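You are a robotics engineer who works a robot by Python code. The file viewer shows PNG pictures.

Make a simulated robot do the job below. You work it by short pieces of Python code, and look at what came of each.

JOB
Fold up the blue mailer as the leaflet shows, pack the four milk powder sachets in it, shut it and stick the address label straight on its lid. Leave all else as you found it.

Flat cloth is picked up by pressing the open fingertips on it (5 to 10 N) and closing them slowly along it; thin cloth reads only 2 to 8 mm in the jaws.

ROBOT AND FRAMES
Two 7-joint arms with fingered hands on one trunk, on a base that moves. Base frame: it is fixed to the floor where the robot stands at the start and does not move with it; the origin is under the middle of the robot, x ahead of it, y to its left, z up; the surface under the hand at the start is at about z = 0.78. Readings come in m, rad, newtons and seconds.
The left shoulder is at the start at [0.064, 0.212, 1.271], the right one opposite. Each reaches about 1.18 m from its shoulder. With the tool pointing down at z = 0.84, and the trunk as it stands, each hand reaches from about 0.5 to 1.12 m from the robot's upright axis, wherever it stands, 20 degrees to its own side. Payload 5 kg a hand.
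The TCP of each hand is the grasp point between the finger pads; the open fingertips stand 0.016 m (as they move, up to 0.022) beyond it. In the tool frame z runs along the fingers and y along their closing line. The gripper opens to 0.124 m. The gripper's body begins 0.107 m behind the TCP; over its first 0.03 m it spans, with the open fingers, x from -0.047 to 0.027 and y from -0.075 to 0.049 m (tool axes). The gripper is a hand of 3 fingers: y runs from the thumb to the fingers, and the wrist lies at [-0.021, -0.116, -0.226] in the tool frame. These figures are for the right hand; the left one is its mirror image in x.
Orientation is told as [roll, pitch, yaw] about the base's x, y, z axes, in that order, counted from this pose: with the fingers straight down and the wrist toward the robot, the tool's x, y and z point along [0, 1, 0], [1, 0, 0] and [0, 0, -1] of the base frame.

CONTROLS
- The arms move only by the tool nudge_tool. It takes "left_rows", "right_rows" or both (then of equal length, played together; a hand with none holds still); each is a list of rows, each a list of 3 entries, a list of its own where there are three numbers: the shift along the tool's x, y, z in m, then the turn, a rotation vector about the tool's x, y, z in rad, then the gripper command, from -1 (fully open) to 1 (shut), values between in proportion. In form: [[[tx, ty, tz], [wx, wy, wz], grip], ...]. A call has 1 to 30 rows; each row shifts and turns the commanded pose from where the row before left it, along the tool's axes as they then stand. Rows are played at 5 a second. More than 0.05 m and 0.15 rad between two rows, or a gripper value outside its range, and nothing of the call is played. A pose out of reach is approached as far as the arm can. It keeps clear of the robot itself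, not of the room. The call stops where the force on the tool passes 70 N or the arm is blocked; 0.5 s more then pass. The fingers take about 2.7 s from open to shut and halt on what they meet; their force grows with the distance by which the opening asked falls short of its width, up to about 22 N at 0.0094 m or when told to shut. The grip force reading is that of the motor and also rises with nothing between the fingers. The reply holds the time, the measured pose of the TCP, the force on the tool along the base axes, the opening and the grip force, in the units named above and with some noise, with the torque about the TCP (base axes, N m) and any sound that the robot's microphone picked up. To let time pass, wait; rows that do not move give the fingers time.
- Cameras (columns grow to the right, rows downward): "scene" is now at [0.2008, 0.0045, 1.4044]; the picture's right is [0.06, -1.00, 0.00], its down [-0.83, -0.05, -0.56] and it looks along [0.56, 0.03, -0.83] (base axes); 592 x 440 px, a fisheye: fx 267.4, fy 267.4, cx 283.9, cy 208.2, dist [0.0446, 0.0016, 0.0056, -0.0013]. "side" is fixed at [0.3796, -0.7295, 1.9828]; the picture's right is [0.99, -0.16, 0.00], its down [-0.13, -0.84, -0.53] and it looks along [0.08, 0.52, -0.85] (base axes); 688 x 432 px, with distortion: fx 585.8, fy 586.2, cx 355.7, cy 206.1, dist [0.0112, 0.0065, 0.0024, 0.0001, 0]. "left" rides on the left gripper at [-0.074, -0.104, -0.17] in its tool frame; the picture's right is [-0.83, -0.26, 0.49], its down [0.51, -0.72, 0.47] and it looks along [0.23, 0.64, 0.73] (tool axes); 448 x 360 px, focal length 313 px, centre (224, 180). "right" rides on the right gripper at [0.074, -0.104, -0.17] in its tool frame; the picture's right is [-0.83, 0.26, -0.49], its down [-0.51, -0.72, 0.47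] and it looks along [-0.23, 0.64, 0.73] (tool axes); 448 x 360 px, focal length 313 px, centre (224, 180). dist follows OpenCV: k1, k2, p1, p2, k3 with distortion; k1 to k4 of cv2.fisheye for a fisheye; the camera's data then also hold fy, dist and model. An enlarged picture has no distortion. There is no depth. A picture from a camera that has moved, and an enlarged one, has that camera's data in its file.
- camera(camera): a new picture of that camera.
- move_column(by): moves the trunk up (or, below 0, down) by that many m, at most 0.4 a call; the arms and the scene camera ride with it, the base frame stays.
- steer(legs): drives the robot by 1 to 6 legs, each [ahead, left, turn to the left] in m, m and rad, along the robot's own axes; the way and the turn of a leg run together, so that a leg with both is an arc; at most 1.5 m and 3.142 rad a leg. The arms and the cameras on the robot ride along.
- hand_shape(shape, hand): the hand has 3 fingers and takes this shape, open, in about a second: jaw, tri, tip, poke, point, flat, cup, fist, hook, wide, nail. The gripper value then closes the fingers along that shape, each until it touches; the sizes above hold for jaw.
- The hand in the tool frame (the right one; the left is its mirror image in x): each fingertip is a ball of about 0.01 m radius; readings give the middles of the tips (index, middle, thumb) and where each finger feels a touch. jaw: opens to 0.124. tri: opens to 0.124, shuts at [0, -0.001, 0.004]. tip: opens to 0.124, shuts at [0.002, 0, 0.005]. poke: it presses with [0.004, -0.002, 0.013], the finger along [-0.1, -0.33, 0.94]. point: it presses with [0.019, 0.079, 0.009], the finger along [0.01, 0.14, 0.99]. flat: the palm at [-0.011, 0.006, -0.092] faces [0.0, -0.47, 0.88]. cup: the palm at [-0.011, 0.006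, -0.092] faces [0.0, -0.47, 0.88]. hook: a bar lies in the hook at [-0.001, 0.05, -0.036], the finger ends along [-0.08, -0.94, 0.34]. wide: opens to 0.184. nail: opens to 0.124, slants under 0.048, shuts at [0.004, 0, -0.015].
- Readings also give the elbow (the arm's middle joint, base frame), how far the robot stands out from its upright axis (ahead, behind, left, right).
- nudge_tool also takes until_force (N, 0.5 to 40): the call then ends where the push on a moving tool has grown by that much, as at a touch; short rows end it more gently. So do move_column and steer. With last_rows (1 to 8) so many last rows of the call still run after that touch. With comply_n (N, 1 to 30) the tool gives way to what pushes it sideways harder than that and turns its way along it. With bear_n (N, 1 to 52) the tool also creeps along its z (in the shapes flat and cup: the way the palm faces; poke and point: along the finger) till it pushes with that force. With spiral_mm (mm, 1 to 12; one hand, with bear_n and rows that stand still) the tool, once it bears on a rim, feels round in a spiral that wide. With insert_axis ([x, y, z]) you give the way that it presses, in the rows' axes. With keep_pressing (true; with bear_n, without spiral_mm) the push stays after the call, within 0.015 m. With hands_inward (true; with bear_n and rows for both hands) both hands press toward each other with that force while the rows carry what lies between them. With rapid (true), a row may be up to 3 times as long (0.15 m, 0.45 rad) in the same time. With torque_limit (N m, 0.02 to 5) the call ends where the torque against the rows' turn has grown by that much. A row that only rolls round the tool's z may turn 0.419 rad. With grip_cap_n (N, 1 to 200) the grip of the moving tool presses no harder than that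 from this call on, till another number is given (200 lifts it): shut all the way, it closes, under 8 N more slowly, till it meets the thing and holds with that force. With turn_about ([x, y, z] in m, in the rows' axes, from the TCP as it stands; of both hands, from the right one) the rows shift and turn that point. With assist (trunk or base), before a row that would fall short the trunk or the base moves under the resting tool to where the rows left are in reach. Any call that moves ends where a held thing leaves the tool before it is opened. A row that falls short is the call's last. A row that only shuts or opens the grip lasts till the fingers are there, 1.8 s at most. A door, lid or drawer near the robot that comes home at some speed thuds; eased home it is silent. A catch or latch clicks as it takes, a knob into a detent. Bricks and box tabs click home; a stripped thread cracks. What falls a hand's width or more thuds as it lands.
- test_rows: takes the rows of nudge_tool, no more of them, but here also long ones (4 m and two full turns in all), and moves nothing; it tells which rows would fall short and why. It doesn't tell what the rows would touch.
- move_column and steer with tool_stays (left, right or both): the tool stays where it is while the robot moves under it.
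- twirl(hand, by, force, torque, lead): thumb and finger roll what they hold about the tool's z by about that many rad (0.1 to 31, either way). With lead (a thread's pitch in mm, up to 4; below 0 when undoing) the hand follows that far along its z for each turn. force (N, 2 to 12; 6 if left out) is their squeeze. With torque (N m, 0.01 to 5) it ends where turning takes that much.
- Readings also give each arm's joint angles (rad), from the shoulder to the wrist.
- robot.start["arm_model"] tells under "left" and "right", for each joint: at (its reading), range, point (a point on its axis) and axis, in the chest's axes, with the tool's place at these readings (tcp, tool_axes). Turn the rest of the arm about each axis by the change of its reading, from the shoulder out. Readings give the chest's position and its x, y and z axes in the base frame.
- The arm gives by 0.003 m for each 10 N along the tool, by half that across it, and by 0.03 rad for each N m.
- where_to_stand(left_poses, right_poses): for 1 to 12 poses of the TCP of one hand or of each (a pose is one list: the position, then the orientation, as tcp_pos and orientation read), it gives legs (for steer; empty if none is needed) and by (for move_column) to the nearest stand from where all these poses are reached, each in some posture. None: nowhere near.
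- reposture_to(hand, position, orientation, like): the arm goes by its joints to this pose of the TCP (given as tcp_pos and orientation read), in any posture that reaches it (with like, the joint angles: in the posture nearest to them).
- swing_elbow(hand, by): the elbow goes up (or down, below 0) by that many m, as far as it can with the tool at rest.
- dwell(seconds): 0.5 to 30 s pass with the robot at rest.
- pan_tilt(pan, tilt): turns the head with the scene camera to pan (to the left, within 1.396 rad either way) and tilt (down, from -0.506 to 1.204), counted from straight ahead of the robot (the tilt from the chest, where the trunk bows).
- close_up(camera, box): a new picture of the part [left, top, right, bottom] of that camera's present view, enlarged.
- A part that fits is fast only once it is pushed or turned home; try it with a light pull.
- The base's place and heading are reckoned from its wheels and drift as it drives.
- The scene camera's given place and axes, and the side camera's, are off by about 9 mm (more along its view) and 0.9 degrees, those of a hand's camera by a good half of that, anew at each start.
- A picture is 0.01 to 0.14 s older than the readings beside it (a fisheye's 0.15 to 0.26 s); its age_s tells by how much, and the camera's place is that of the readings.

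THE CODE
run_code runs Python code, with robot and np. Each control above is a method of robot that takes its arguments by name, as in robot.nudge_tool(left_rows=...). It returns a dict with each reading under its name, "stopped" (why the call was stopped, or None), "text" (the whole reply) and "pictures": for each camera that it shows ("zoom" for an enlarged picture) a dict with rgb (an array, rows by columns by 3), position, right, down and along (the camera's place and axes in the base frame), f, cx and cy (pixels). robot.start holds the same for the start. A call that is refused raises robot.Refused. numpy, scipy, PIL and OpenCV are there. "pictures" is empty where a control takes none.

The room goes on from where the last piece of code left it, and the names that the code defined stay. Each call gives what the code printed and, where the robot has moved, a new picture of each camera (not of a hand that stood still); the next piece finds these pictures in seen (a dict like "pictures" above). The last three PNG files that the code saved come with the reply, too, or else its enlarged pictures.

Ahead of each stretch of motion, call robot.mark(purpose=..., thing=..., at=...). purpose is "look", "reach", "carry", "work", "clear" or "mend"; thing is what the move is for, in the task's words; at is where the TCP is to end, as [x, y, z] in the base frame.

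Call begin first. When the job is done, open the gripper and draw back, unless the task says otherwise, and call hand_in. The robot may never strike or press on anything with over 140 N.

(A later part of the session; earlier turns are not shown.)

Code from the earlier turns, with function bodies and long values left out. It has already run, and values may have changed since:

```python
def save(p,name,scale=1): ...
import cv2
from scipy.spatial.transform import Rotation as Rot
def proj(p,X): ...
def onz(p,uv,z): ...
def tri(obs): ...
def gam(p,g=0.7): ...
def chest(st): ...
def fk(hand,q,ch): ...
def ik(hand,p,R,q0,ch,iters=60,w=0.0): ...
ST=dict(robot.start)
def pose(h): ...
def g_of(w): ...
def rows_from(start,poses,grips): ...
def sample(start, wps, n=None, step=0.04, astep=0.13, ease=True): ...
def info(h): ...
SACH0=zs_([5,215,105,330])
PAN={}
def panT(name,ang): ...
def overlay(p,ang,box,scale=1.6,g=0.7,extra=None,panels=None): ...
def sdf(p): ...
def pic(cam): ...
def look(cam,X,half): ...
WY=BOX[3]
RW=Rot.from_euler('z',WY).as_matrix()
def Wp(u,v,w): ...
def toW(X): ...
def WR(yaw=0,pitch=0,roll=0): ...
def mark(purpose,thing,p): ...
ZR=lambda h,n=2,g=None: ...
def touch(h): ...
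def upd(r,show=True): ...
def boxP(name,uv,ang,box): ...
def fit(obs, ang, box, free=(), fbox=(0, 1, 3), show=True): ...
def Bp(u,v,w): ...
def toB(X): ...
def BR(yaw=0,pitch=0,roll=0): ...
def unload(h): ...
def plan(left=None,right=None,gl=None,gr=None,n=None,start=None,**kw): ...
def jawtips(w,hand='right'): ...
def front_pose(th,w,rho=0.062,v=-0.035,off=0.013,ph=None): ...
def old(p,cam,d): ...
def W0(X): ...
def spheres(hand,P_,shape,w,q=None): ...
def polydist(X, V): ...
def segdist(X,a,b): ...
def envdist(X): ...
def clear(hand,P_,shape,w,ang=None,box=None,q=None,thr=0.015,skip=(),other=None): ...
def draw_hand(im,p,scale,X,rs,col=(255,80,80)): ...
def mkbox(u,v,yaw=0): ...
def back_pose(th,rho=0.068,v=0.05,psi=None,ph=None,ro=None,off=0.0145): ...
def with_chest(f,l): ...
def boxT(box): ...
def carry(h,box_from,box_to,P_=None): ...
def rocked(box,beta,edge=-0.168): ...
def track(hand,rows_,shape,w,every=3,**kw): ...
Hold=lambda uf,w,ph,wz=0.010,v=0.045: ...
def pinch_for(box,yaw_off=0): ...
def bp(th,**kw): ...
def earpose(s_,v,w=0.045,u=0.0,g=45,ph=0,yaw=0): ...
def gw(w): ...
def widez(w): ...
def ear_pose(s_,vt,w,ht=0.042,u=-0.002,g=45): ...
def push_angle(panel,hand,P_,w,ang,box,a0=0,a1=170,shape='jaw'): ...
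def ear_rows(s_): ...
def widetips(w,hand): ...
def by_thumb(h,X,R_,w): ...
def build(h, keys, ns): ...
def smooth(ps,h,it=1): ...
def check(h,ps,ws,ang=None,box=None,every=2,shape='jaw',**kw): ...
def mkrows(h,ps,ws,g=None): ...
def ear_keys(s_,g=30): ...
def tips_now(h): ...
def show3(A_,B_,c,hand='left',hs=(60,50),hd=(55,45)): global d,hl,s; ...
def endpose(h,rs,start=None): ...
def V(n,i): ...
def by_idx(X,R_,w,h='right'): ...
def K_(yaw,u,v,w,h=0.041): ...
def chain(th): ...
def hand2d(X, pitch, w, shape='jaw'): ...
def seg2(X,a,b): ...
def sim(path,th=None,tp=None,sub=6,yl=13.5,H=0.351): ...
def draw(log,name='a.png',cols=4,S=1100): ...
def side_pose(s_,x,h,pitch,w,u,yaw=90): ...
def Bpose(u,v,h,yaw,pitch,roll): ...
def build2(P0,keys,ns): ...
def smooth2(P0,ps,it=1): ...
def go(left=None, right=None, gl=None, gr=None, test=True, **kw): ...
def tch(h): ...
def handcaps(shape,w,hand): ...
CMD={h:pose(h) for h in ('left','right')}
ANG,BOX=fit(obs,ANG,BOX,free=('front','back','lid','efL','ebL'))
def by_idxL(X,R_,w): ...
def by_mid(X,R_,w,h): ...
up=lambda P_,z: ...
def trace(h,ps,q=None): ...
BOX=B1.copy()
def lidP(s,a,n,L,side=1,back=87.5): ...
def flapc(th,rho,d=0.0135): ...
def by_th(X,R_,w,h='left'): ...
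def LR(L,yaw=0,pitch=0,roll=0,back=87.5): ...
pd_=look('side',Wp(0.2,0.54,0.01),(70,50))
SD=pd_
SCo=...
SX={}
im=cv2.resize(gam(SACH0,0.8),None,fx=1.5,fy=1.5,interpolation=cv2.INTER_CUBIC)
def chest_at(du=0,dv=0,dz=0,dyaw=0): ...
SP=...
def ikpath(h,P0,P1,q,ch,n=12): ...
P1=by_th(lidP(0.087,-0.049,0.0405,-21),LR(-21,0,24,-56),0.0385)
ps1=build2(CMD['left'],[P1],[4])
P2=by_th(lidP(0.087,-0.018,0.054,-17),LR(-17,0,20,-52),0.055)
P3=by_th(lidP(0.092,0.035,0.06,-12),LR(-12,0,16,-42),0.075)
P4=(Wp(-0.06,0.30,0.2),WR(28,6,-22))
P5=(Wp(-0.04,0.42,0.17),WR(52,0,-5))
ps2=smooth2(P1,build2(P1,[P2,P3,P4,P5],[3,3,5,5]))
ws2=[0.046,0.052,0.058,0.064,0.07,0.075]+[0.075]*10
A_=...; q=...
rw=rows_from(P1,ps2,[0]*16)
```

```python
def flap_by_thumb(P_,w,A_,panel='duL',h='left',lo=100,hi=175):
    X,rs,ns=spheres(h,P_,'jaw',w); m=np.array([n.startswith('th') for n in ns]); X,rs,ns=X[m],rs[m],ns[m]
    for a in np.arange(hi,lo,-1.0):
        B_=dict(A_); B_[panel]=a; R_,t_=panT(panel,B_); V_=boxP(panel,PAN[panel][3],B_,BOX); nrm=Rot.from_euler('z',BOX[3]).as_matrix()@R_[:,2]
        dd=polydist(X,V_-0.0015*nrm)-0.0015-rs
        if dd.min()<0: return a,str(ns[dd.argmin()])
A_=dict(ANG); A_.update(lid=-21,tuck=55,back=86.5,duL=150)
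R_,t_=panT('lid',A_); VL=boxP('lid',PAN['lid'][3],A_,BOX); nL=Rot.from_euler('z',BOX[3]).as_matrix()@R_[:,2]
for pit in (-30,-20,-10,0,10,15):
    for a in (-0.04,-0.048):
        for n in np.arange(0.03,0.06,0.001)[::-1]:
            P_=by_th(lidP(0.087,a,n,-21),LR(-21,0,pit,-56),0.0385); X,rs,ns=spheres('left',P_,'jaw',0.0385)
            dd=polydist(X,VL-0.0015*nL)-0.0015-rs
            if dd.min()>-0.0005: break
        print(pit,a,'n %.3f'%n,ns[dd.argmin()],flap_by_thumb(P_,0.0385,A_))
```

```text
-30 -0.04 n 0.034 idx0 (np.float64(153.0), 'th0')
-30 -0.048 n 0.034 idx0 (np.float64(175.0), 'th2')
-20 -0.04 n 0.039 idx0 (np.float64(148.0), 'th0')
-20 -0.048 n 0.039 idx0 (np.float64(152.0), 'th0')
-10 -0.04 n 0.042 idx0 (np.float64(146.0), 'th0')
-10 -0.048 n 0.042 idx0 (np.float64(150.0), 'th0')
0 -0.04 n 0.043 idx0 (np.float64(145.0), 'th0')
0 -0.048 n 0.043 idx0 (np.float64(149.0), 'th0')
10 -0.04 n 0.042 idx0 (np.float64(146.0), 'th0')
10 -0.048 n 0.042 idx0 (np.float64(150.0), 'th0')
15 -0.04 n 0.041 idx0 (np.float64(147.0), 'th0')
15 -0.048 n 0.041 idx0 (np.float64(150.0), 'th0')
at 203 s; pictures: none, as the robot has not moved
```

```python
P1=by_th(lidP(0.088,-0.050,0.042,-21),LR(-21,0,10,-56),0.0385)
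ps1=build2(CMD['left'],[P1],[3])
mark('work','left dust flap of the lid',P1[0])
r=go(left=ps1); print(tch('left'))
pl0=pic('left')
P2=by_th(lidP(0.088,-0.018,0.054,-17),LR(-17,0,10,-52),0.055); P3=by_th(lidP(0.092,0.035,0.06,-12),LR(-12,0,10,-42),0.075)
ps2=smooth2(P1,build2(P1,[P2,P3,P4,P5],[3,3,4,4])); ws2=[0.046,0.052,0.058,0.064,0.07,0.075]+[0.075]*8
mark('clear','left dust flap of the lid',P5[0])
r=go(left=ps2,gl=[g_of(w) for w in ws2]); info('right'); print(tch('right'))
pl=pic('left'); pd_=look('side',Bp(0.04,0,0.14),85); ps_=look('scene',Bp(0.04,0.0,0.14),80); pr=pic('right')
A_=dict(ANG); A_.update(lid=-10,tuck=55,back=86.5,duL=100,duR=-2)
save(overlay(pd_,A_,BOX,1.5,panels=['lid','tuck','base','duL','duR','front']),'a.png'); save(overlay(pr,A_,BOX,1.8,g=0.55,panels=['lid','tuck','base','duL','front']),'b.png'); save(overlay(ps_,A_,BOX,1.5,g=0.55,panels=['lid','tuck','base','duL','duR','front']),'c.png')
```

```text
t=203.7 stopped: None []
  left p [0.2685 0.27   0.9476] o [-52.4  17.9  40.4] F [-6.2, 6.8, 2.4] T [-0.15, 0.03, -0.42] w 0.0393 gf 4.8 elb [-0.3356, 0.4352, 1.0023] q [0.4, 0.695, -0.374, 1.984, 0.813, -0.984, 1.36]
[[0.129, 0.066, 0.164], [0.121, 0.08, 0.146], [0.082, 0.061, 0.169]]
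t=207.0 stopped: None []
  left p [0.1574 0.5325 0.9471] o [-4.5 -0.1 72. ] F [0.0, -0.6, 0.8] T [0.02, 0.01, 0.01] w 0.0725 gf 0.1 elb [-0.3431, 0.5063, 1.0785] q [0.51, 0.892, -0.394, 1.986, 0.335, -1.662, 1.403]
  right p [0.2857 0.0702 0.8066] o [  6.8   5.1 103.7] F [4.9, 2.0, 23.3] T [1.59, -0.15, -0.31] w 0.1098 gf 0.1 elb [0.1812, -0.4137, 1.1001] q [1.014, 0.635, -1.203, 1.597, -1.721, 1.082, 2.477]
[None, [0.053, -0.052, 0.002], None]
at 207 s; pictures: scene, left, side, a.png, b.png, c.png
```

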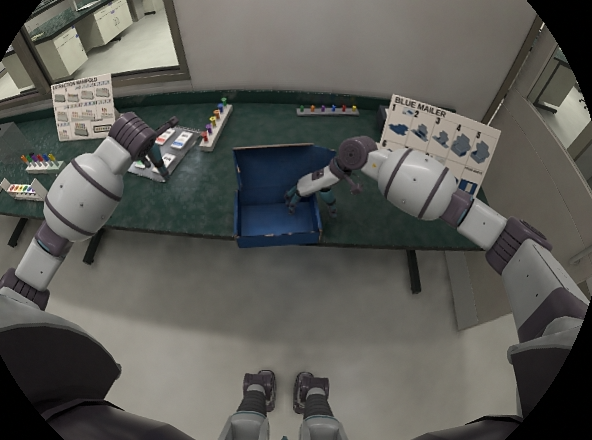

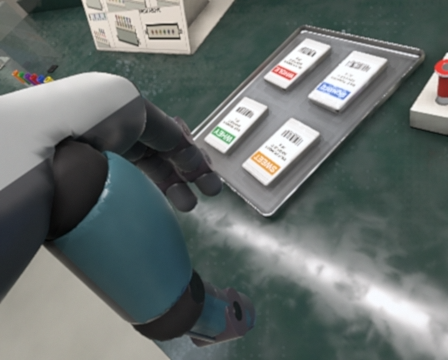

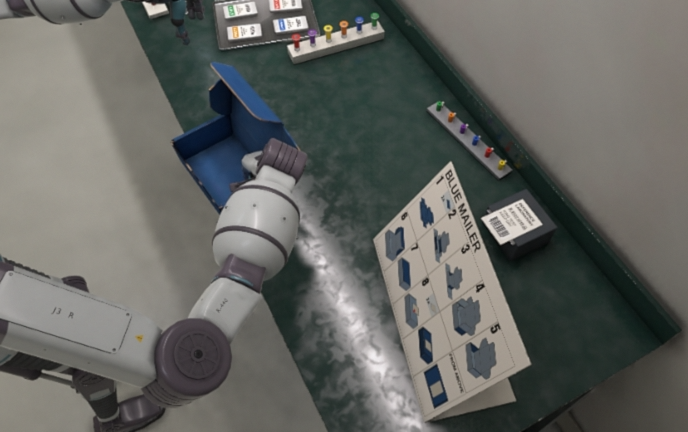

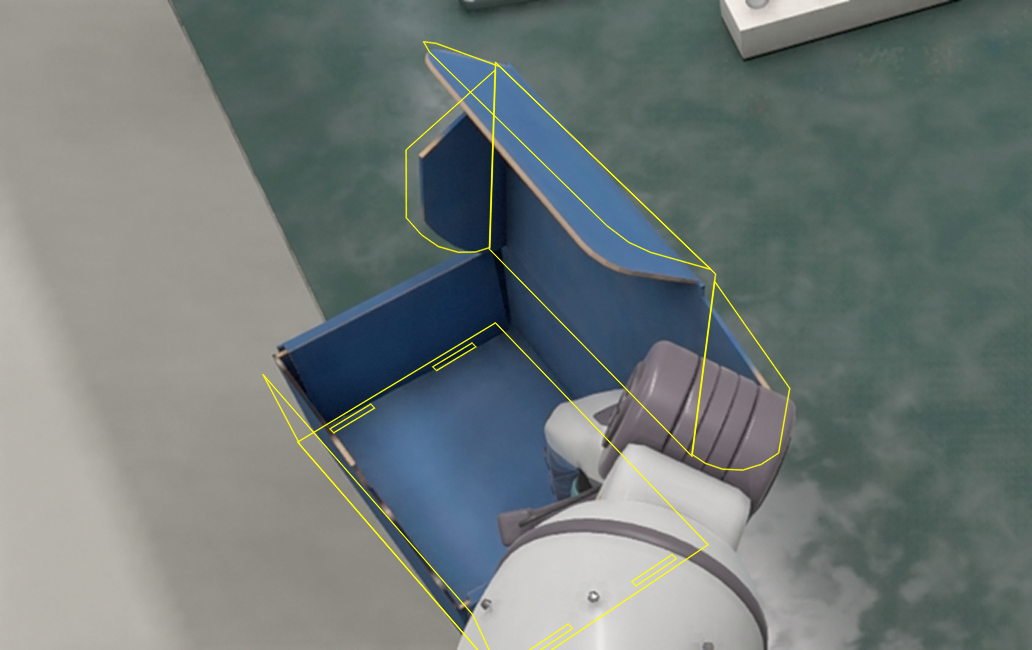

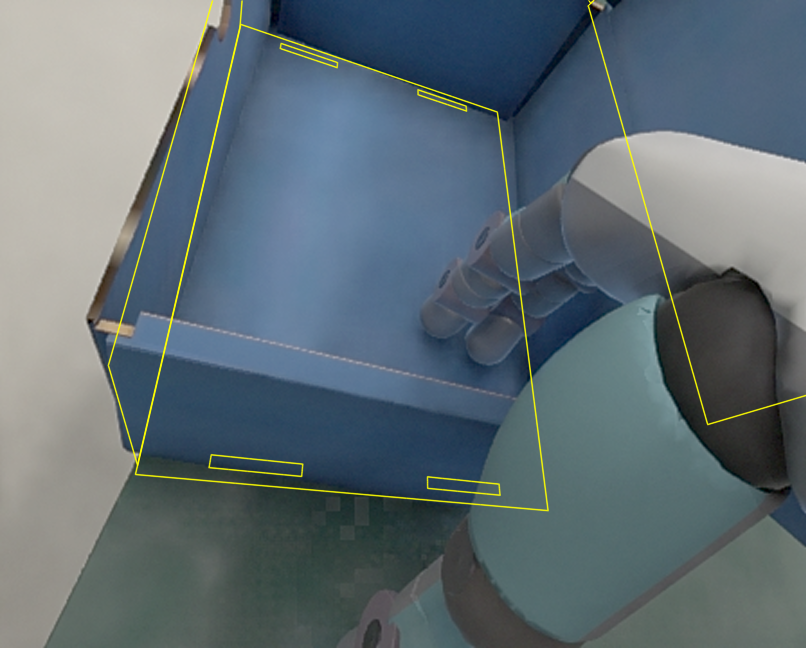

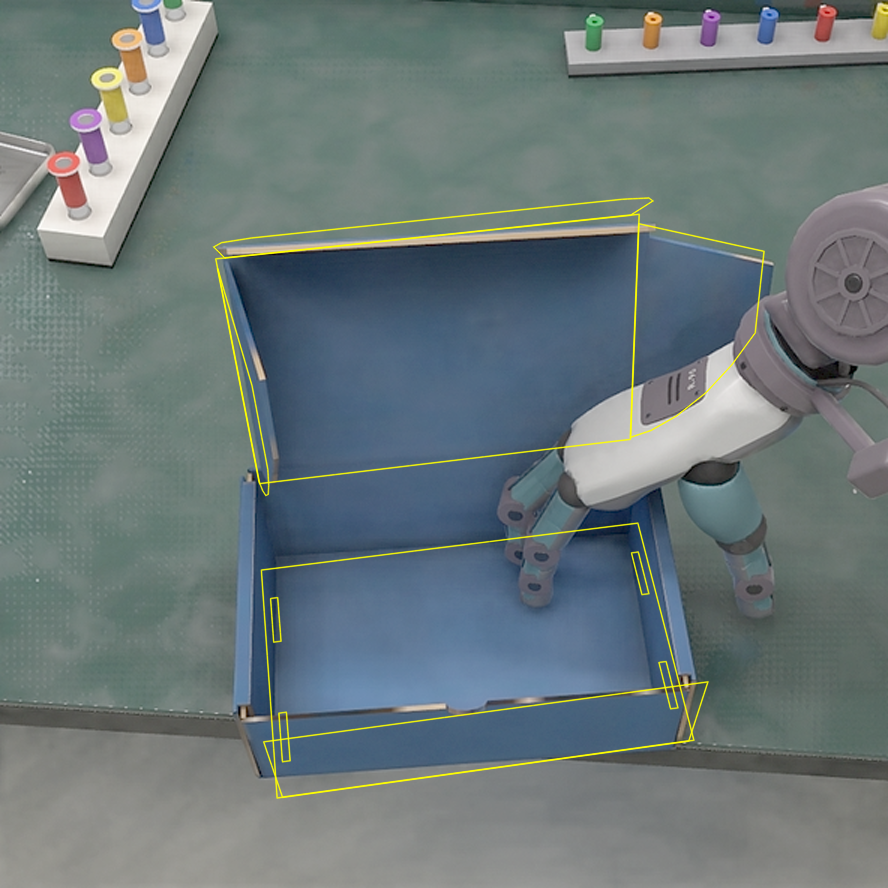

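```python
obs=[(pd_,1.5,'duL',V('duL',6),(420,157)),(pd_,1.5,'tuck',V('tuck',7),(700,282)),(pd_,1.5,'tuck',V('tuck',4),(590,252)),(pd_,1.5,'front',V('front',1),(275,355)),(pd_,1.5,'duR',V('duR',6),(770,390)),
(ps_,1.5,'duL',V('duL',6),(263,379)),(ps_,1.5,'duR',V('duR',6),(772,264)),(ps_,1.5,'front',V('front',1),(240,719)),(ps_,1.5,'front',V('front',2),(691,688)),(ps_,1.5,'base',V('base',3),(682,742)),(ps_,1.5,'base',V('base',0),(261,774)),(ps_,1.5,'back',V('back',1),(251,475)),
(pr,1.8,'front',V('front',2),(92,321)),(pr,1.8,'base',V('base',3),(127,450))]
A1,B1=fit(obs,A_,BOX,free=('lid','tuck','duL','duR','back','front'))
BOX=B1.copy(); ANG=dict(A1)
HL1=look('left',Wp(0.2,0.54,0.01),(120,110)); save(gam(HL1,0.9),'a.png',2); print(HL1['rgb'].shape)
```

```text
res [[-1, -4], [0, 2], [-7, -2], [-2, 1], [11, 13], [1, -1], [4, 0], [5, 4], [1, 4], [-2, 6], [0, 3], [0, -1], [3, 1], [4, -4]]
box W [-0.1101  0.0482  0.002 ] yaw 7.7 [] {'front': 85.3, 'back': 91.0, 'efL': 90.0, 'efR': 90.0, 'lid': -13.6, 'duL': 105.1, 'duR': -7.7, 'ebL': 90.0, 'ebR': 90.0, 'outR': 90.0, 'spR': 92.0, 'inR': 88.0, 'outL': 90.0, 'spL': 92.0, 'inL': 88.0, 'tuck': 62.1}
(360, 448, 3)
at 207 s; pictures: a.png
```

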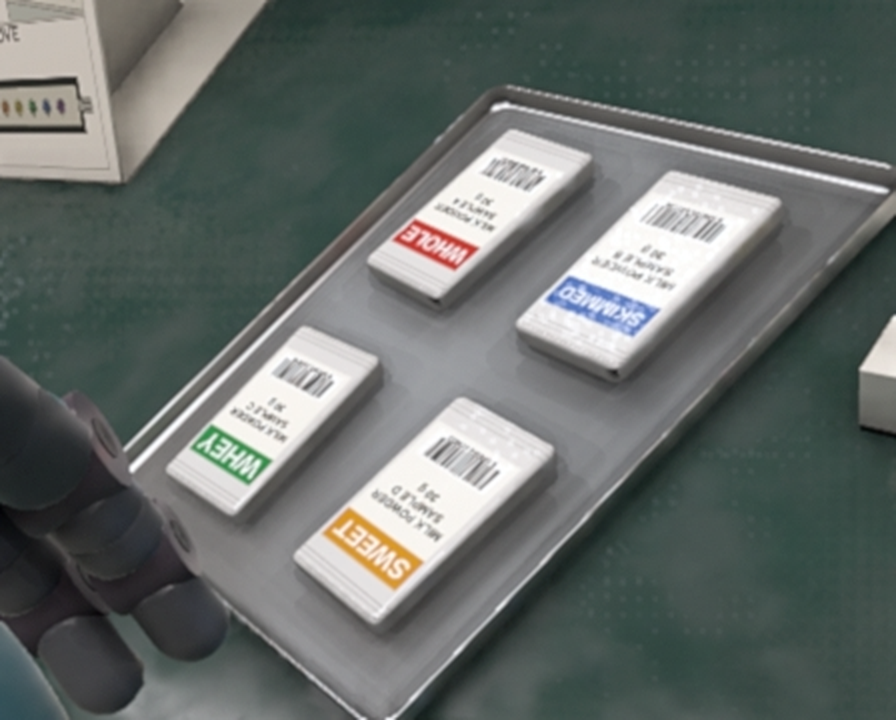

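```python
HC={'WHEY':[(165,470),(301,324),(381,357),(234,514)],'WHOLE':[(367,259),(510,128),(595,154),(440,298)],'SWEET':[(292,555),(459,396),(557,447),(376,622)],'SKIMMED':[(516,324),(669,170),(783,197),(617,369)]}
def rect(X):
    U=toW(X); d=(U[1]-U[0]+U[2]-U[3])/2; e=(U[0]-U[3]+U[1]-U[2])/2
    return U.mean(0).round(4),round(float(np.linalg.norm(d)),4),round(float(np.linalg.norm(e)),4),round(float(np.degrees(np.arctan2(d[1],d[0]))),1)
for n in HC:
    T_=[tri([(SD,np.array(a)/1.5),(HL1,np.array(b)/2)]) for a,b in zip(SCo[n],HC[n])]
    print(n,rect(np.array([t[0] for t in T_])),np.round([t[1][0] for t in T_],4),'| hand only',rect(np.array([onz(HL1,np.array(b)/2,0.796) for b in HC[n]])))
print(toB(pose('right')[0]),[toB(t).round(3) for t in pose('right')[0]+np.array(ST['right_fingertips'])@pose('right')[1].T])
G1=(Bp(0.0,-0.1175,0.042),BR(88,0,4)); G0=(Bp(0.018,-0.115,0.04),BR(79,-6,7))
psR=smooth2(CMD['right'],build2(CMD['right'],[G0,G1],[2,3])); wsR=[0.11,0.09,0.07,0.05,0.035]
q=ST['right_joint angles']
for P_,w in zip(psR,wsR):
    q,e=ik('right',*P_,q,chest(ST)); print(toB(P_[0]).round(3),'%.3f'%e,q.round(2),clear('right',P_,'jaw',w,ANG,BOX,q))
print(clear('right',G1,'jaw',0.012,ANG,BOX,q))
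```

```text
WHEY (array([0.1502, 0.6089, 0.0107]), 0.0987, 0.0594, -11.7) [0.0017 0.0008 0.0009 0.0007] | hand only (array([0.1463, 0.6034, 0.015 ]), 0.0965, 0.0534, -12.9)
WHOLE (array([0.285 , 0.5702, 0.0105]), 0.0986, 0.0553, -18.3) [0.001  0.0009 0.0008 0.001 ] | hand only (array([0.279 , 0.5654, 0.015 ]), 0.0962, 0.0539, -19.1)
SWEET (array([0.1236, 0.5119, 0.0119]), 0.0985, 0.0546, -16.2) [0.0011 0.0013 0.0009 0.0002] | hand only (array([0.1209, 0.5093, 0.015 ]), 0.0959, 0.053, -18.2)
SKIMMED (array([0.2585, 0.478 , 0.0108]), 0.0997, 0.0549, -15.1) [0.0012 0.0009 0.0003 0.0006] | hand only (array([0.2534, 0.475 , 0.015 ]), 0.0969, 0.0528, -16.0)
[ 0.0173 -0.1103  0.0256] [array([ 0.024, -0.047,  0.016]), array([ 0.048, -0.051,  0.012]), array([ 0.001, -0.174,  0.029])]
[ 0.015 -0.115  0.029] 0.000 [ 1.03  0.63 -1.22  1.59 -1.71  1.13  2.46] ['table/mid0 4', 'base/mid0 1', 'back/mid2 7', 'lid/mid2 7']
[ 0.016 -0.115  0.037] 0.000 [ 1.04  0.64 -1.21  1.6  -1.69  1.13  2.41] ['base/mid0 12', 'back/mid2 11', 'lid/mid2 11']
[ 0.012 -0.116  0.041] 0.000 [ 1.03  0.65 -1.2   1.61 -1.66  1.13  2.35] []
[ 0.006 -0.117  0.041] 0.000 [ 1.01  0.66 -1.19  1.62 -1.62  1.12  2.28] []
[-0.    -0.118  0.042] 0.000 [ 1.    0.68 -1.17  1.63 -1.59  1.11  2.2 ] ['efR/th0 13', 'ebR/th0 13', 'outR/th0 9', 'inR/mid0 10']
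['efR/th0 3', 'ebR/th0 2', 'outR/th0 -2', 'inR/mid0 -1']
at 207 s; pictures: none, as the robot has not moved
```

```python
psR=smooth2(CMD['right'],build2(CMD['right'],[G0,G1],[2,3]))
mark('reach','side wall of the mailer',G1[0])
r=go(right=psR+[G1],gr=[gw(w) for w in [0.11,0.095,0.075,0.055,0.035]]+[1.0]); print(tch('right'))
pr=pic('right'); ps_=look('scene',Bp(0.04,0.0,0.1),80)
save(overlay(pr,ANG,BOX,1.8,g=0.55,panels=['lid','base','outR','front']),'b.png'); save(overlay(ps_,ANG,BOX,1.5,g=0.55,panels=['lid','tuck','base','duL','duR','front']),'c.png')
```

```text
t=210.6 stopped: None []
  right p [0.273  0.0547 0.8208] o [  4.2   0.3 115.8] F [-0.2, -1.3, 0.0] T [0.04, 0.0, -0.02] w 0.0035 gf 22.2 elb [0.1775, -0.4329, 1.101] q [0.997, 0.672, -1.176, 1.632, -1.599, 1.117, 2.21]
[[-0.011, -0.116, 0.036], [0.014, -0.116, 0.034], [-0.003, -0.124, 0.037]]
at 211 s; pictures: scene, right, side, b.png, c.png
```

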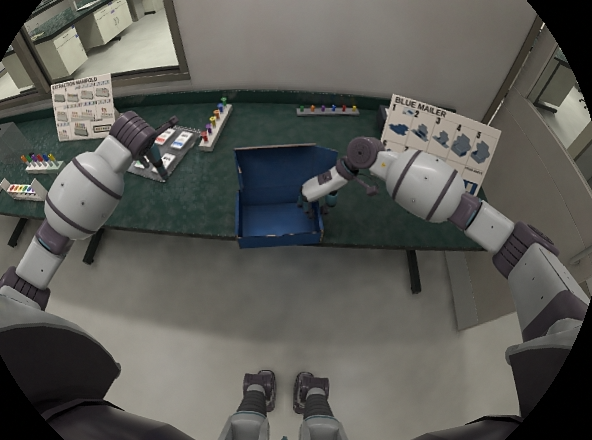

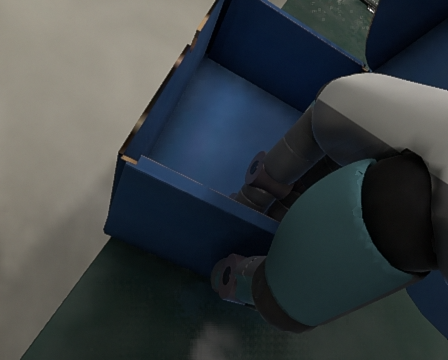

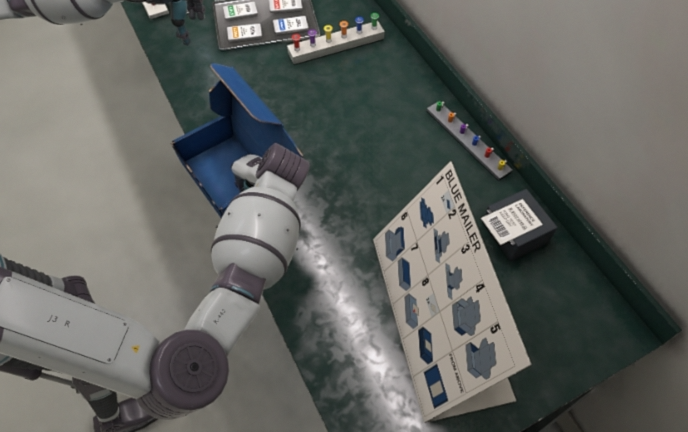

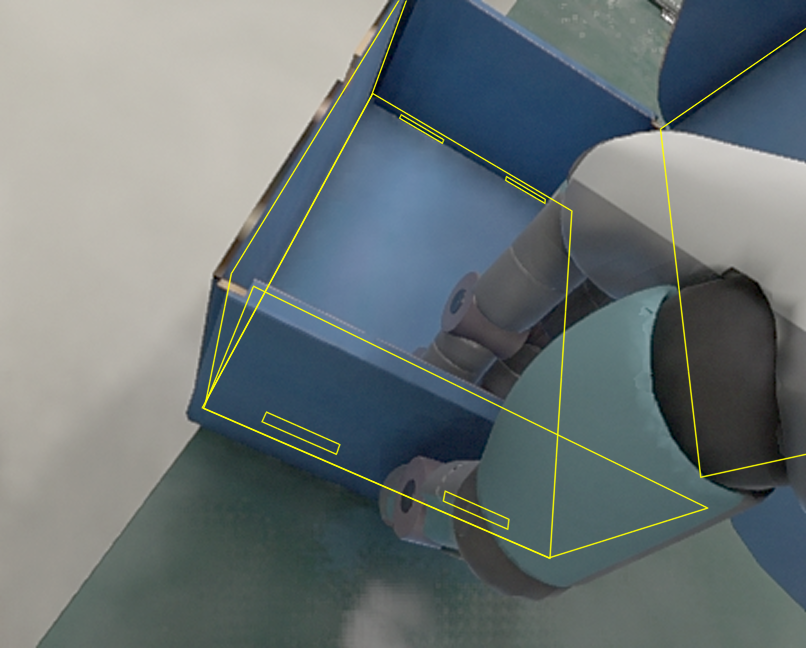

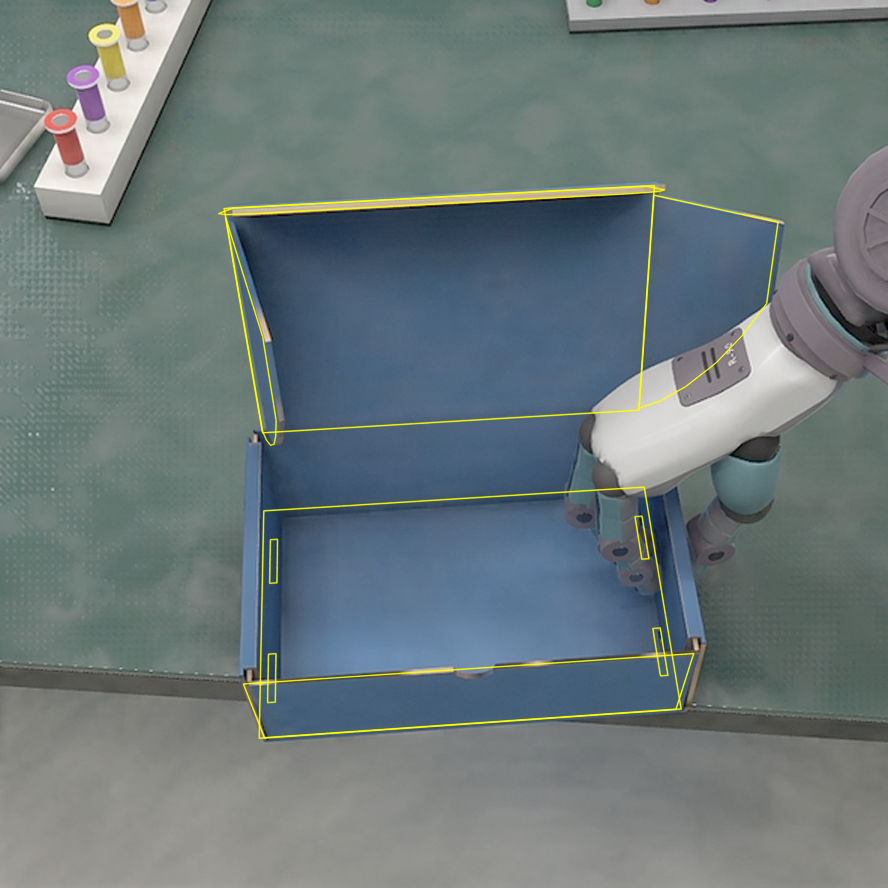

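```python
PR0=pose('right'); BOXp=BOX.copy(); BOXp[:3]+=Rot.from_euler('z',BOX[3]).as_matrix()@[-0.001,-0.003,0]
mark('carry','blue mailer',PR0[0]+RW@np.array([0.14,0,0]))
r=upd(robot.steer(legs=[[0.14,0,0]])); print(ST['robot x, y, heading']); info('right'); info('left')
CMD={h:pose(h) for h in ('left','right')}
def box_by(P0,P1,box):
    M=P1[1]@P0[1].T; dy=np.arctan2(M[1,0],M[0,0]); Rz=Rot.from_euler('z',dy).as_matrix(); c=P1[0]+Rz@(box[:3]-P0[0]); return np.r_[c[:2],box[2],box[3]+dy]
BOX=box_by(PR0,pose('right'),BOXp); print(toW(BOX[:3]),np.degrees(BOX[3]-WY))
pd_=look('side',Bp(0.04,0,0.1),95); ps_=look('scene',Bp(0.04,0.1,0.1),130)
save(overlay(pd_,ANG,BOX,1.5,panels=['lid','tuck','base','duL','duR','front']),'a.png'); save(overlay(ps_,ANG,BOX,1.5,g=0.6,panels=['lid','tuck','base','duL','duR','front']),'c.png')
```

```text
t=212.6 stopped: None []
[-0.1536, -0.0386, 0.35]
  right p [0.4043 0.1039 0.8219] o [  4.2   0.3 115.8] F [-0.6, -0.3, 0.4] T [0.01, 0.01, 0.02] w 0.0035 gf 21.8 elb [0.307, -0.3833, 1.1013] q [0.997, 0.672, -1.176, 1.632, -1.599, 1.117, 2.21]
  left p [0.2909 0.5817 0.9465] o [-4.2 -0.3 72. ] F [0.1, 0.5, 0.1] T [-0.01, -0.02, 0.01] w 0.0725 gf 0.0 elb [-0.2106, 0.5552, 1.0795] q [0.511, 0.892, -0.396, 1.984, 0.332, -1.662, 1.401]
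[0.0296 0.0461 0.002 ] 7.743310244268103
at 213 s; pictures: scene, right, left, side, a.png, c.png
```

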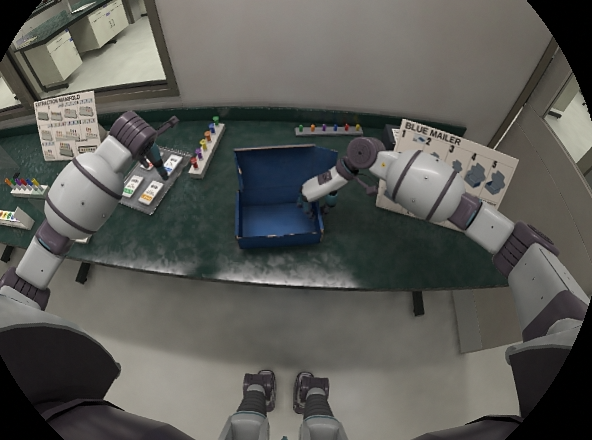

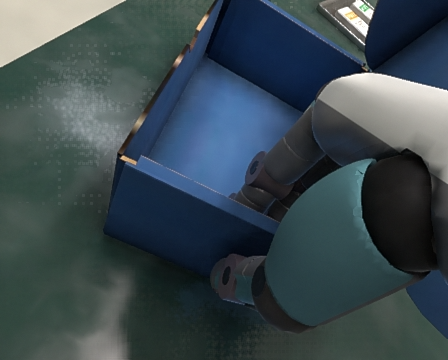

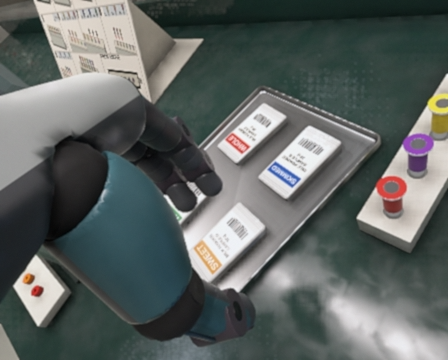

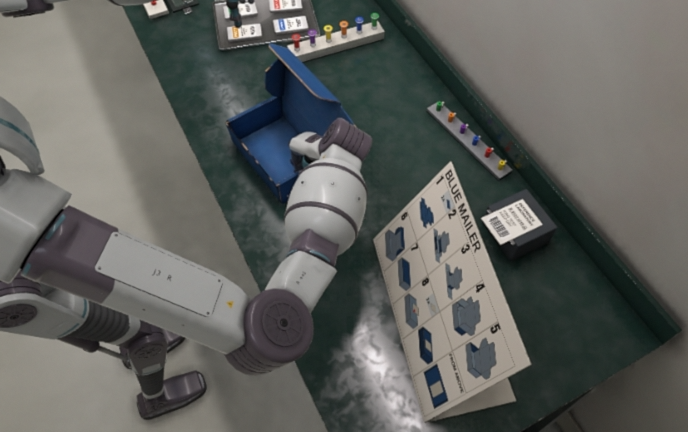

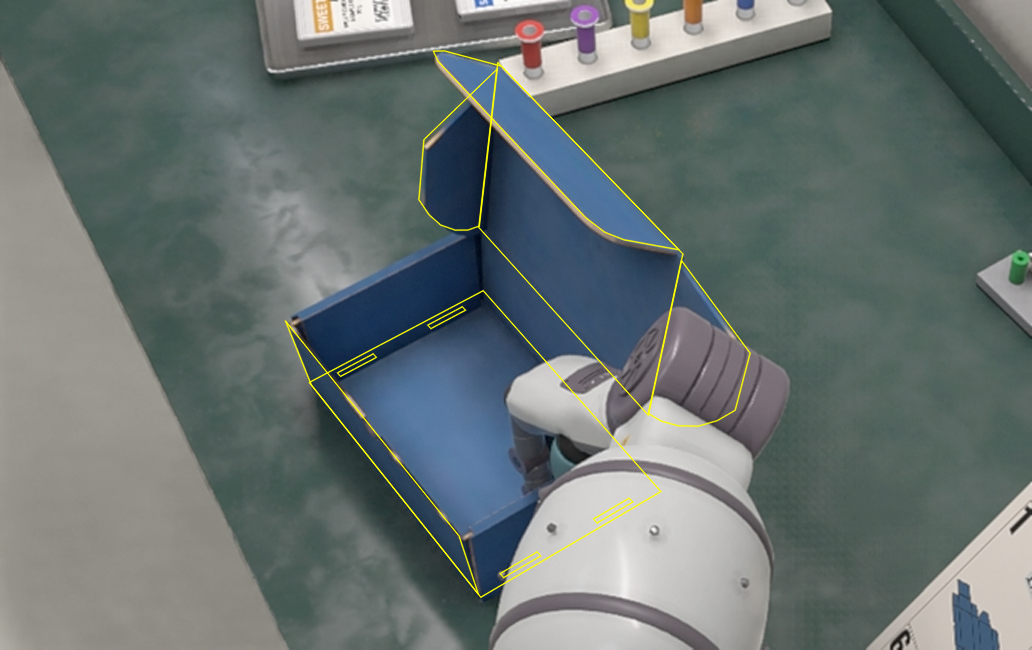

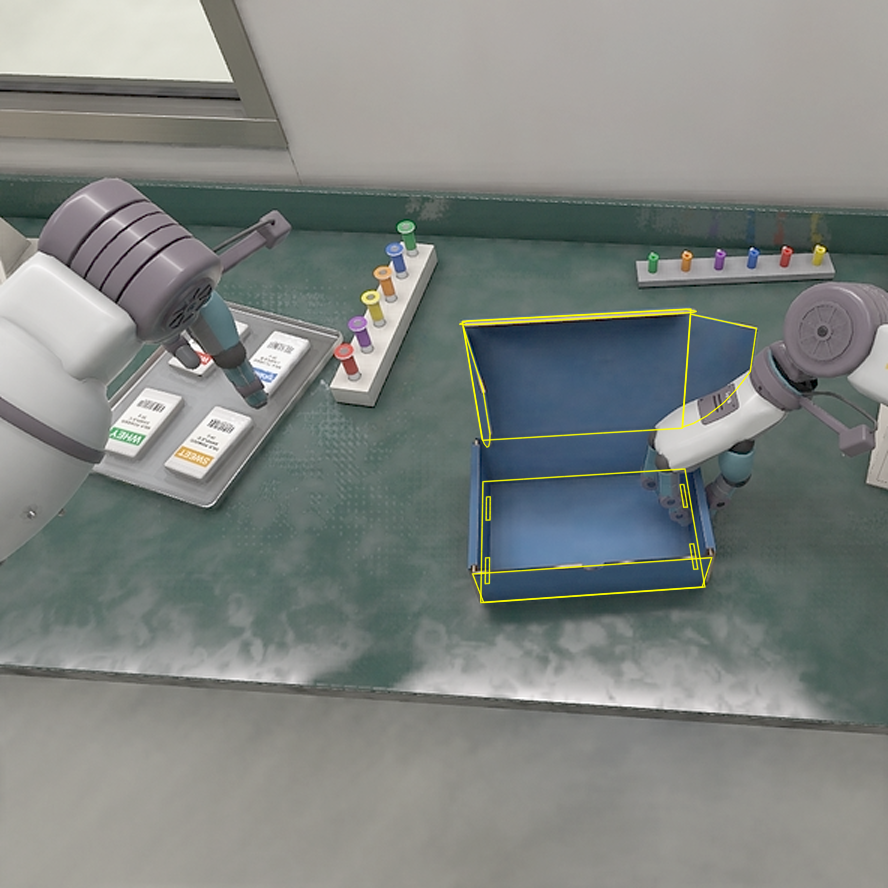

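```python
HL2=look('left',Wp(0.2,0.54,0.01),(135,120)); SS2=look('scene',Wp(0.2,0.54,0.01),52)
SM={'WHEY':(0.149,0.607,-12.9),'WHOLE':(0.283,0.5685,-18.9),'SWEET':(0.1228,0.511,-17.6),'SKIMMED':(0.2565,0.4768,-16.0)}
def sach(u,v,y,h=0.0125,L=0.098,W_=0.0545):
    Rz=Rot.from_euler('z',y,degrees=True).as_matrix()
    return np.array([Wp(*(np.array([u,v,h])+Rz@[a*L/2,b*W_/2,0])) for a,b in ((-1,1),(1,1),(1,-1),(-1,-1))])
def drawp(p,polys,scale,g=0.85):
    im=cv2.resize(gam(p,g),None,fx=scale,fy=scale,interpolation=cv2.INTER_CUBIC)
    for X in polys: cv2.polylines(im,[np.round(proj(p,X)*scale*16-8).astype(np.int32)],True,(255,0,255),1,cv2.LINE_AA,4)
    return im
save(drawp(HL2,[sach(*s_) for s_ in SM.values()],2.2),'a.png'); save(drawp(SS2,[sach(*s_) for s_ in SM.values()],1.5),'b.png')
```

```text
at 213 s; pictures: a.png, b.png
```

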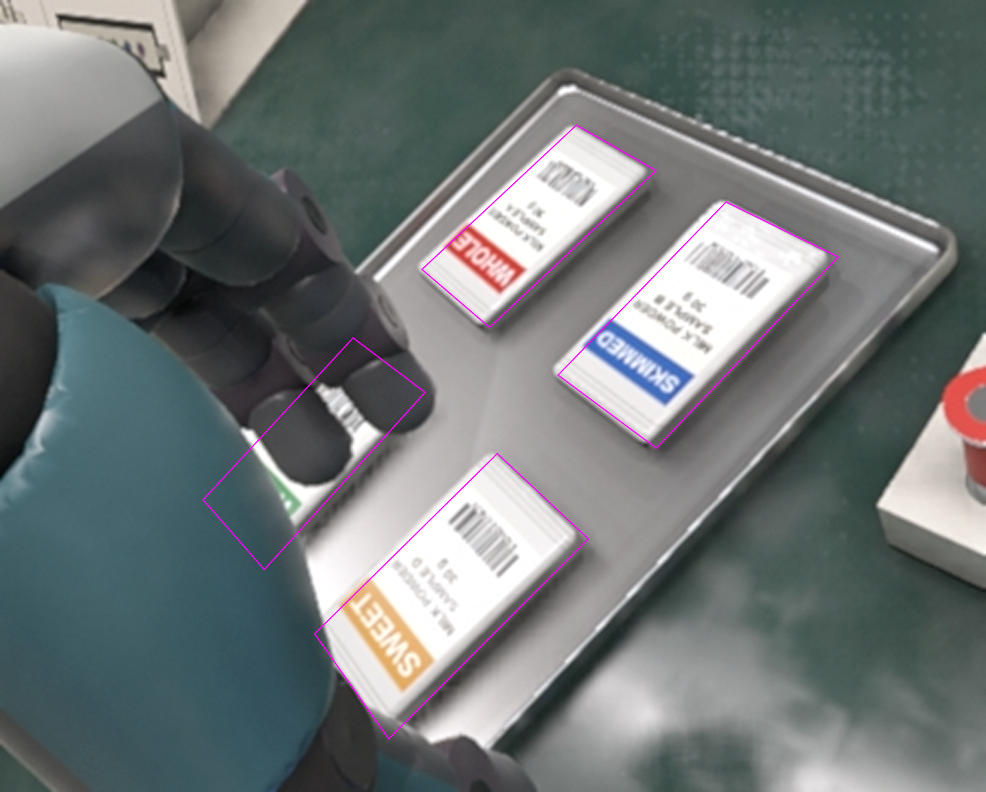

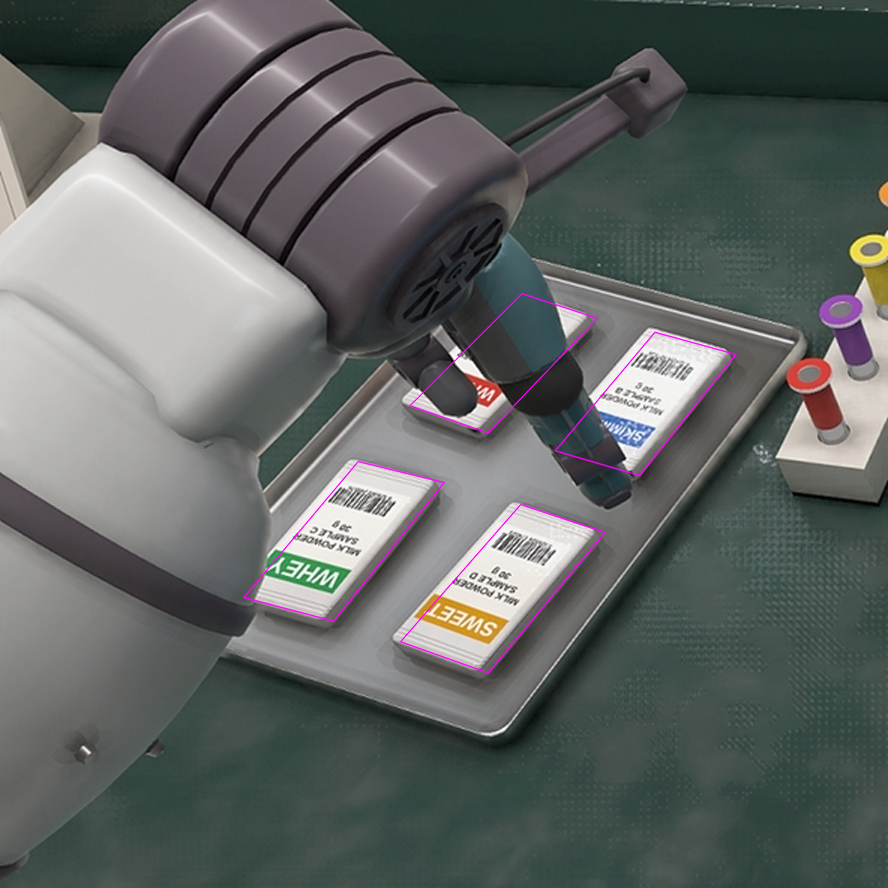

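```python
SM={n:(u-0.0005,v+0.003,y) for n,(u,v,y) in SM.items()}
BOXn=mkbox(0.035,0.05,0.0)
Ra=carry('right',BOX,BOXn,CMD['right']); Rb=(Ra[0]+[0,0,0.085],Ra[1]); Rc=(Ra[0]+RW@np.array([-0.02,-0.06,0.125]),Ra[1])
psR=build2(CMD['right'],[Ra],[4])+[Ra,Ra]+smooth2(Ra,build2(Ra,[Rb,Rc],[3,3])); gR=[1.0]*4+[gw(0.055)]*8
def spose(n,h,du=0,dv=0): 
    u,v,y=SM[n]; return (Wp(u+du,v+dv,h),WR(y+90,0,0))
Lm=spose('SWEET',0.08); Lg=spose('SWEET',0.028)
psL=sample(CMD['left'],[Lm,Lg],n=12); psL=smooth2(CMD['left'],psL)
print(trace('right',psR)[:2],trace('left',psL)[:2])
q=ST['right_joint angles']
for P_ in psR[5:]:
    q,e=ik('right',*P_,q,chest(ST)); print(clear('right',P_,'jaw',0.055,ANG,BOXn,q),end=' ')
print(clear('left',Lg,'jaw',0.067,None,None,trace('left',psL)[2][-1]))
mark('carry','blue mailer',Ra[0])
r=go(left=psL[:4],right=psR[:4],gl=g_of(0.067),gr=gR[:4]); BOX=box_by(PR0,pose('right'),BOXp); print(toW(BOX[:3]),np.degrees(BOX[3]-WY))
mark('reach','milk powder sachet (SWEET)',Lg[0])
r=go(left=psL[4:],right=psR[4:],gl=g_of(0.067),gr=gR[4:]); print(toW(pose('left')[0]),toW(CMD['left'][0]))
pl=look('left',pose('left')[0],(130,110)); ps_=look('scene',Wp(0.1,0.3,0.05),130)
save(drawp(pl,[sach(*s_) for s_ in SM.values()],2),'a.png'); save(overlay(ps_,ANG,BOX,1.5,g=0.6,panels=['lid','tuck','base','duL','duR','front']),'c.png')
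```

```text
(np.float64(2.060343479573846e-06), np.float64(0.045673136789522784)) (np.float64(0.00012940160498421275), np.float64(0.04365205805827843))
[] [] [] [] [] [] [] ['table/mid0 14', 'tray/mid0 -2']
t=214.0 stopped: None []
  left p [0.2844 0.6259 0.9087] o [-2.5  0.2 80.8] F [0.8, -0.1, 0.0] T [-0.02, 0.01, 0.03] w 0.0665 gf 0.0 elb [-0.2064, 0.5463, 1.0651] q [0.51, 0.859, -0.393, 1.862, 0.279, -1.676, 1.459]
  right p [0.3948 0.1038 0.8195] o [  4.4   0.2 108.1] F [0.3, -0.3, 0.2] T [0.04, 0.07, 0.1] w 0.0026 gf 21.7 elb [0.2983, -0.3994, 1.1014] q [0.967, 0.705, -1.171, 1.702, -1.676, 1.04, 2.375]
[0.036  0.0503 0.002 ] 0.06486590220193242
t=216.9 stopped: None []
  left p [0.2765 0.6779 0.8107] o [ 0.   0.1 92.4] F [-0.3, -0.1, 0.8] T [0.0, 0.02, -0.03] w 0.0665 gf 0.2 elb [-0.1847, 0.5243, 1.0434] q [0.518, 0.78, -0.429, 1.607, 0.188, -1.613, 1.562]
  right p [0.3954 0.041  0.945 ] o [  4.4   0.3 108.2] F [0.3, -0.2, -0.6] T [-0.03, -0.02, 0.0] w 0.0542 gf 0.1 elb [0.3007, -0.4679, 1.1594] q [1.038, 0.88, -1.073, 1.915, -1.562, 1.157, 2.456]
[0.1224 0.5149 0.0297] [0.1223 0.514  0.028 ]
at 217 s; pictures: scene, right, left, side, a.png, c.png
```

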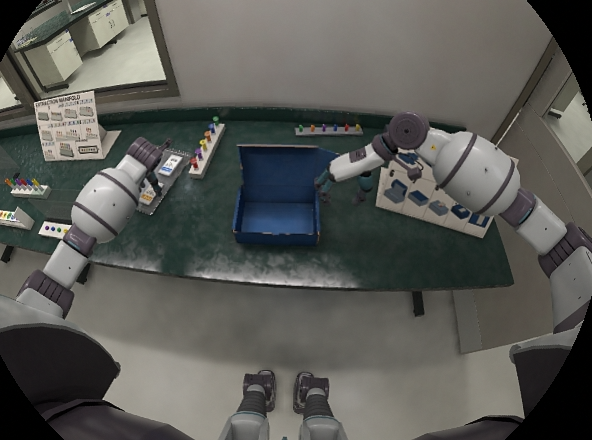

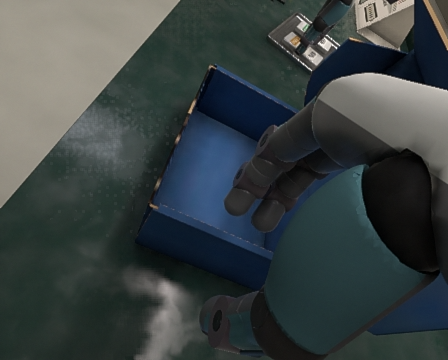

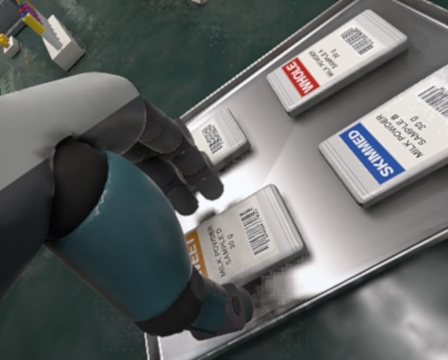

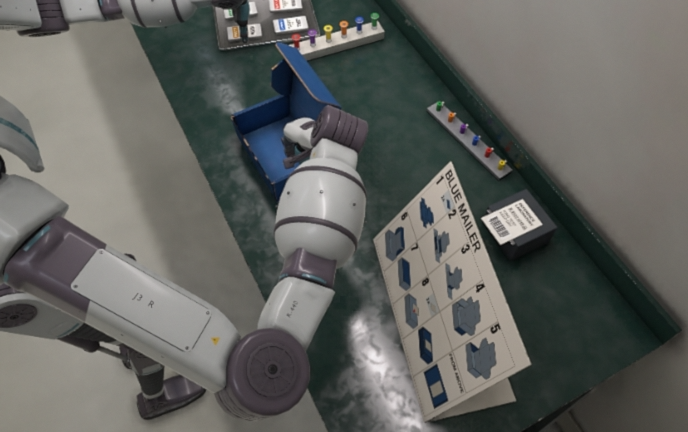

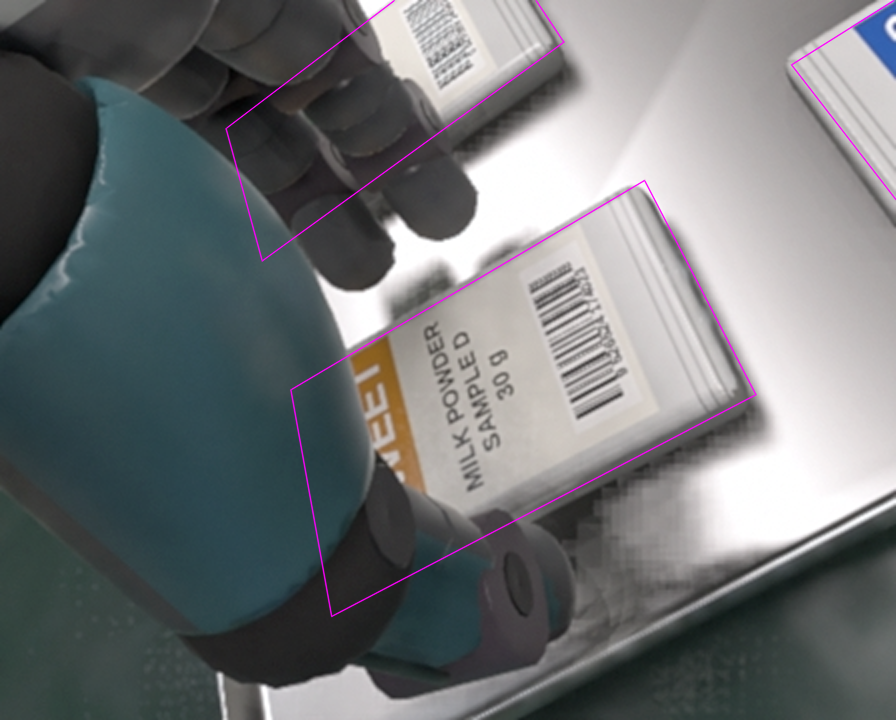

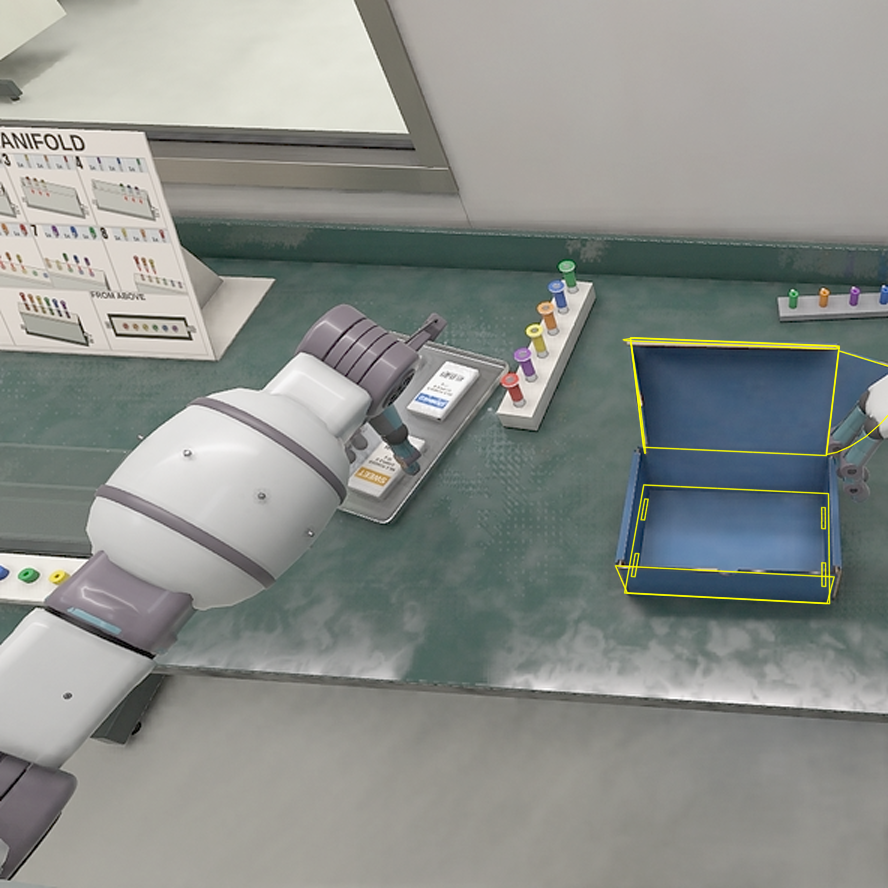

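```python
p0,R0_=CMD['left']
r=go(left=[(p0+[0,0,-0.004*(i+1)],R0_) for i in range(4)],until_force=2.0); print(toW(pose('left')[0]),touch('left'),ST['left_fingertips'])
```

```text
t=218.3 stopped: stopped in row 4 (left hand): the force on the tool changed by as much as was asked; the commanded pose now lies on the row's line, as far along as the tool got []
  left p [0.2759 0.6768 0.8004] o [-0.1  0.1 92.4] F [0.2, 0.4, 1.0] T [0.05, -0.01, 0.01] w 0.0661 gf 0.2 elb [-0.1794, 0.5208, 1.0375] q [0.515, 0.77, -0.433, 1.592, 0.178, -1.597, 1.566]
CMD re-synced
[0.1215 0.5141 0.0194] [array([0.149 , 0.5537, 0.0027]), array([0.1247, 0.557 , 0.0036]), None] [[-0.0083, 0.0435, 0.0053], [0.0156, 0.0433, 0.0052], [0.0009, -0.0439, 0.004]]
at 218 s; pictures: scene, left, side
```

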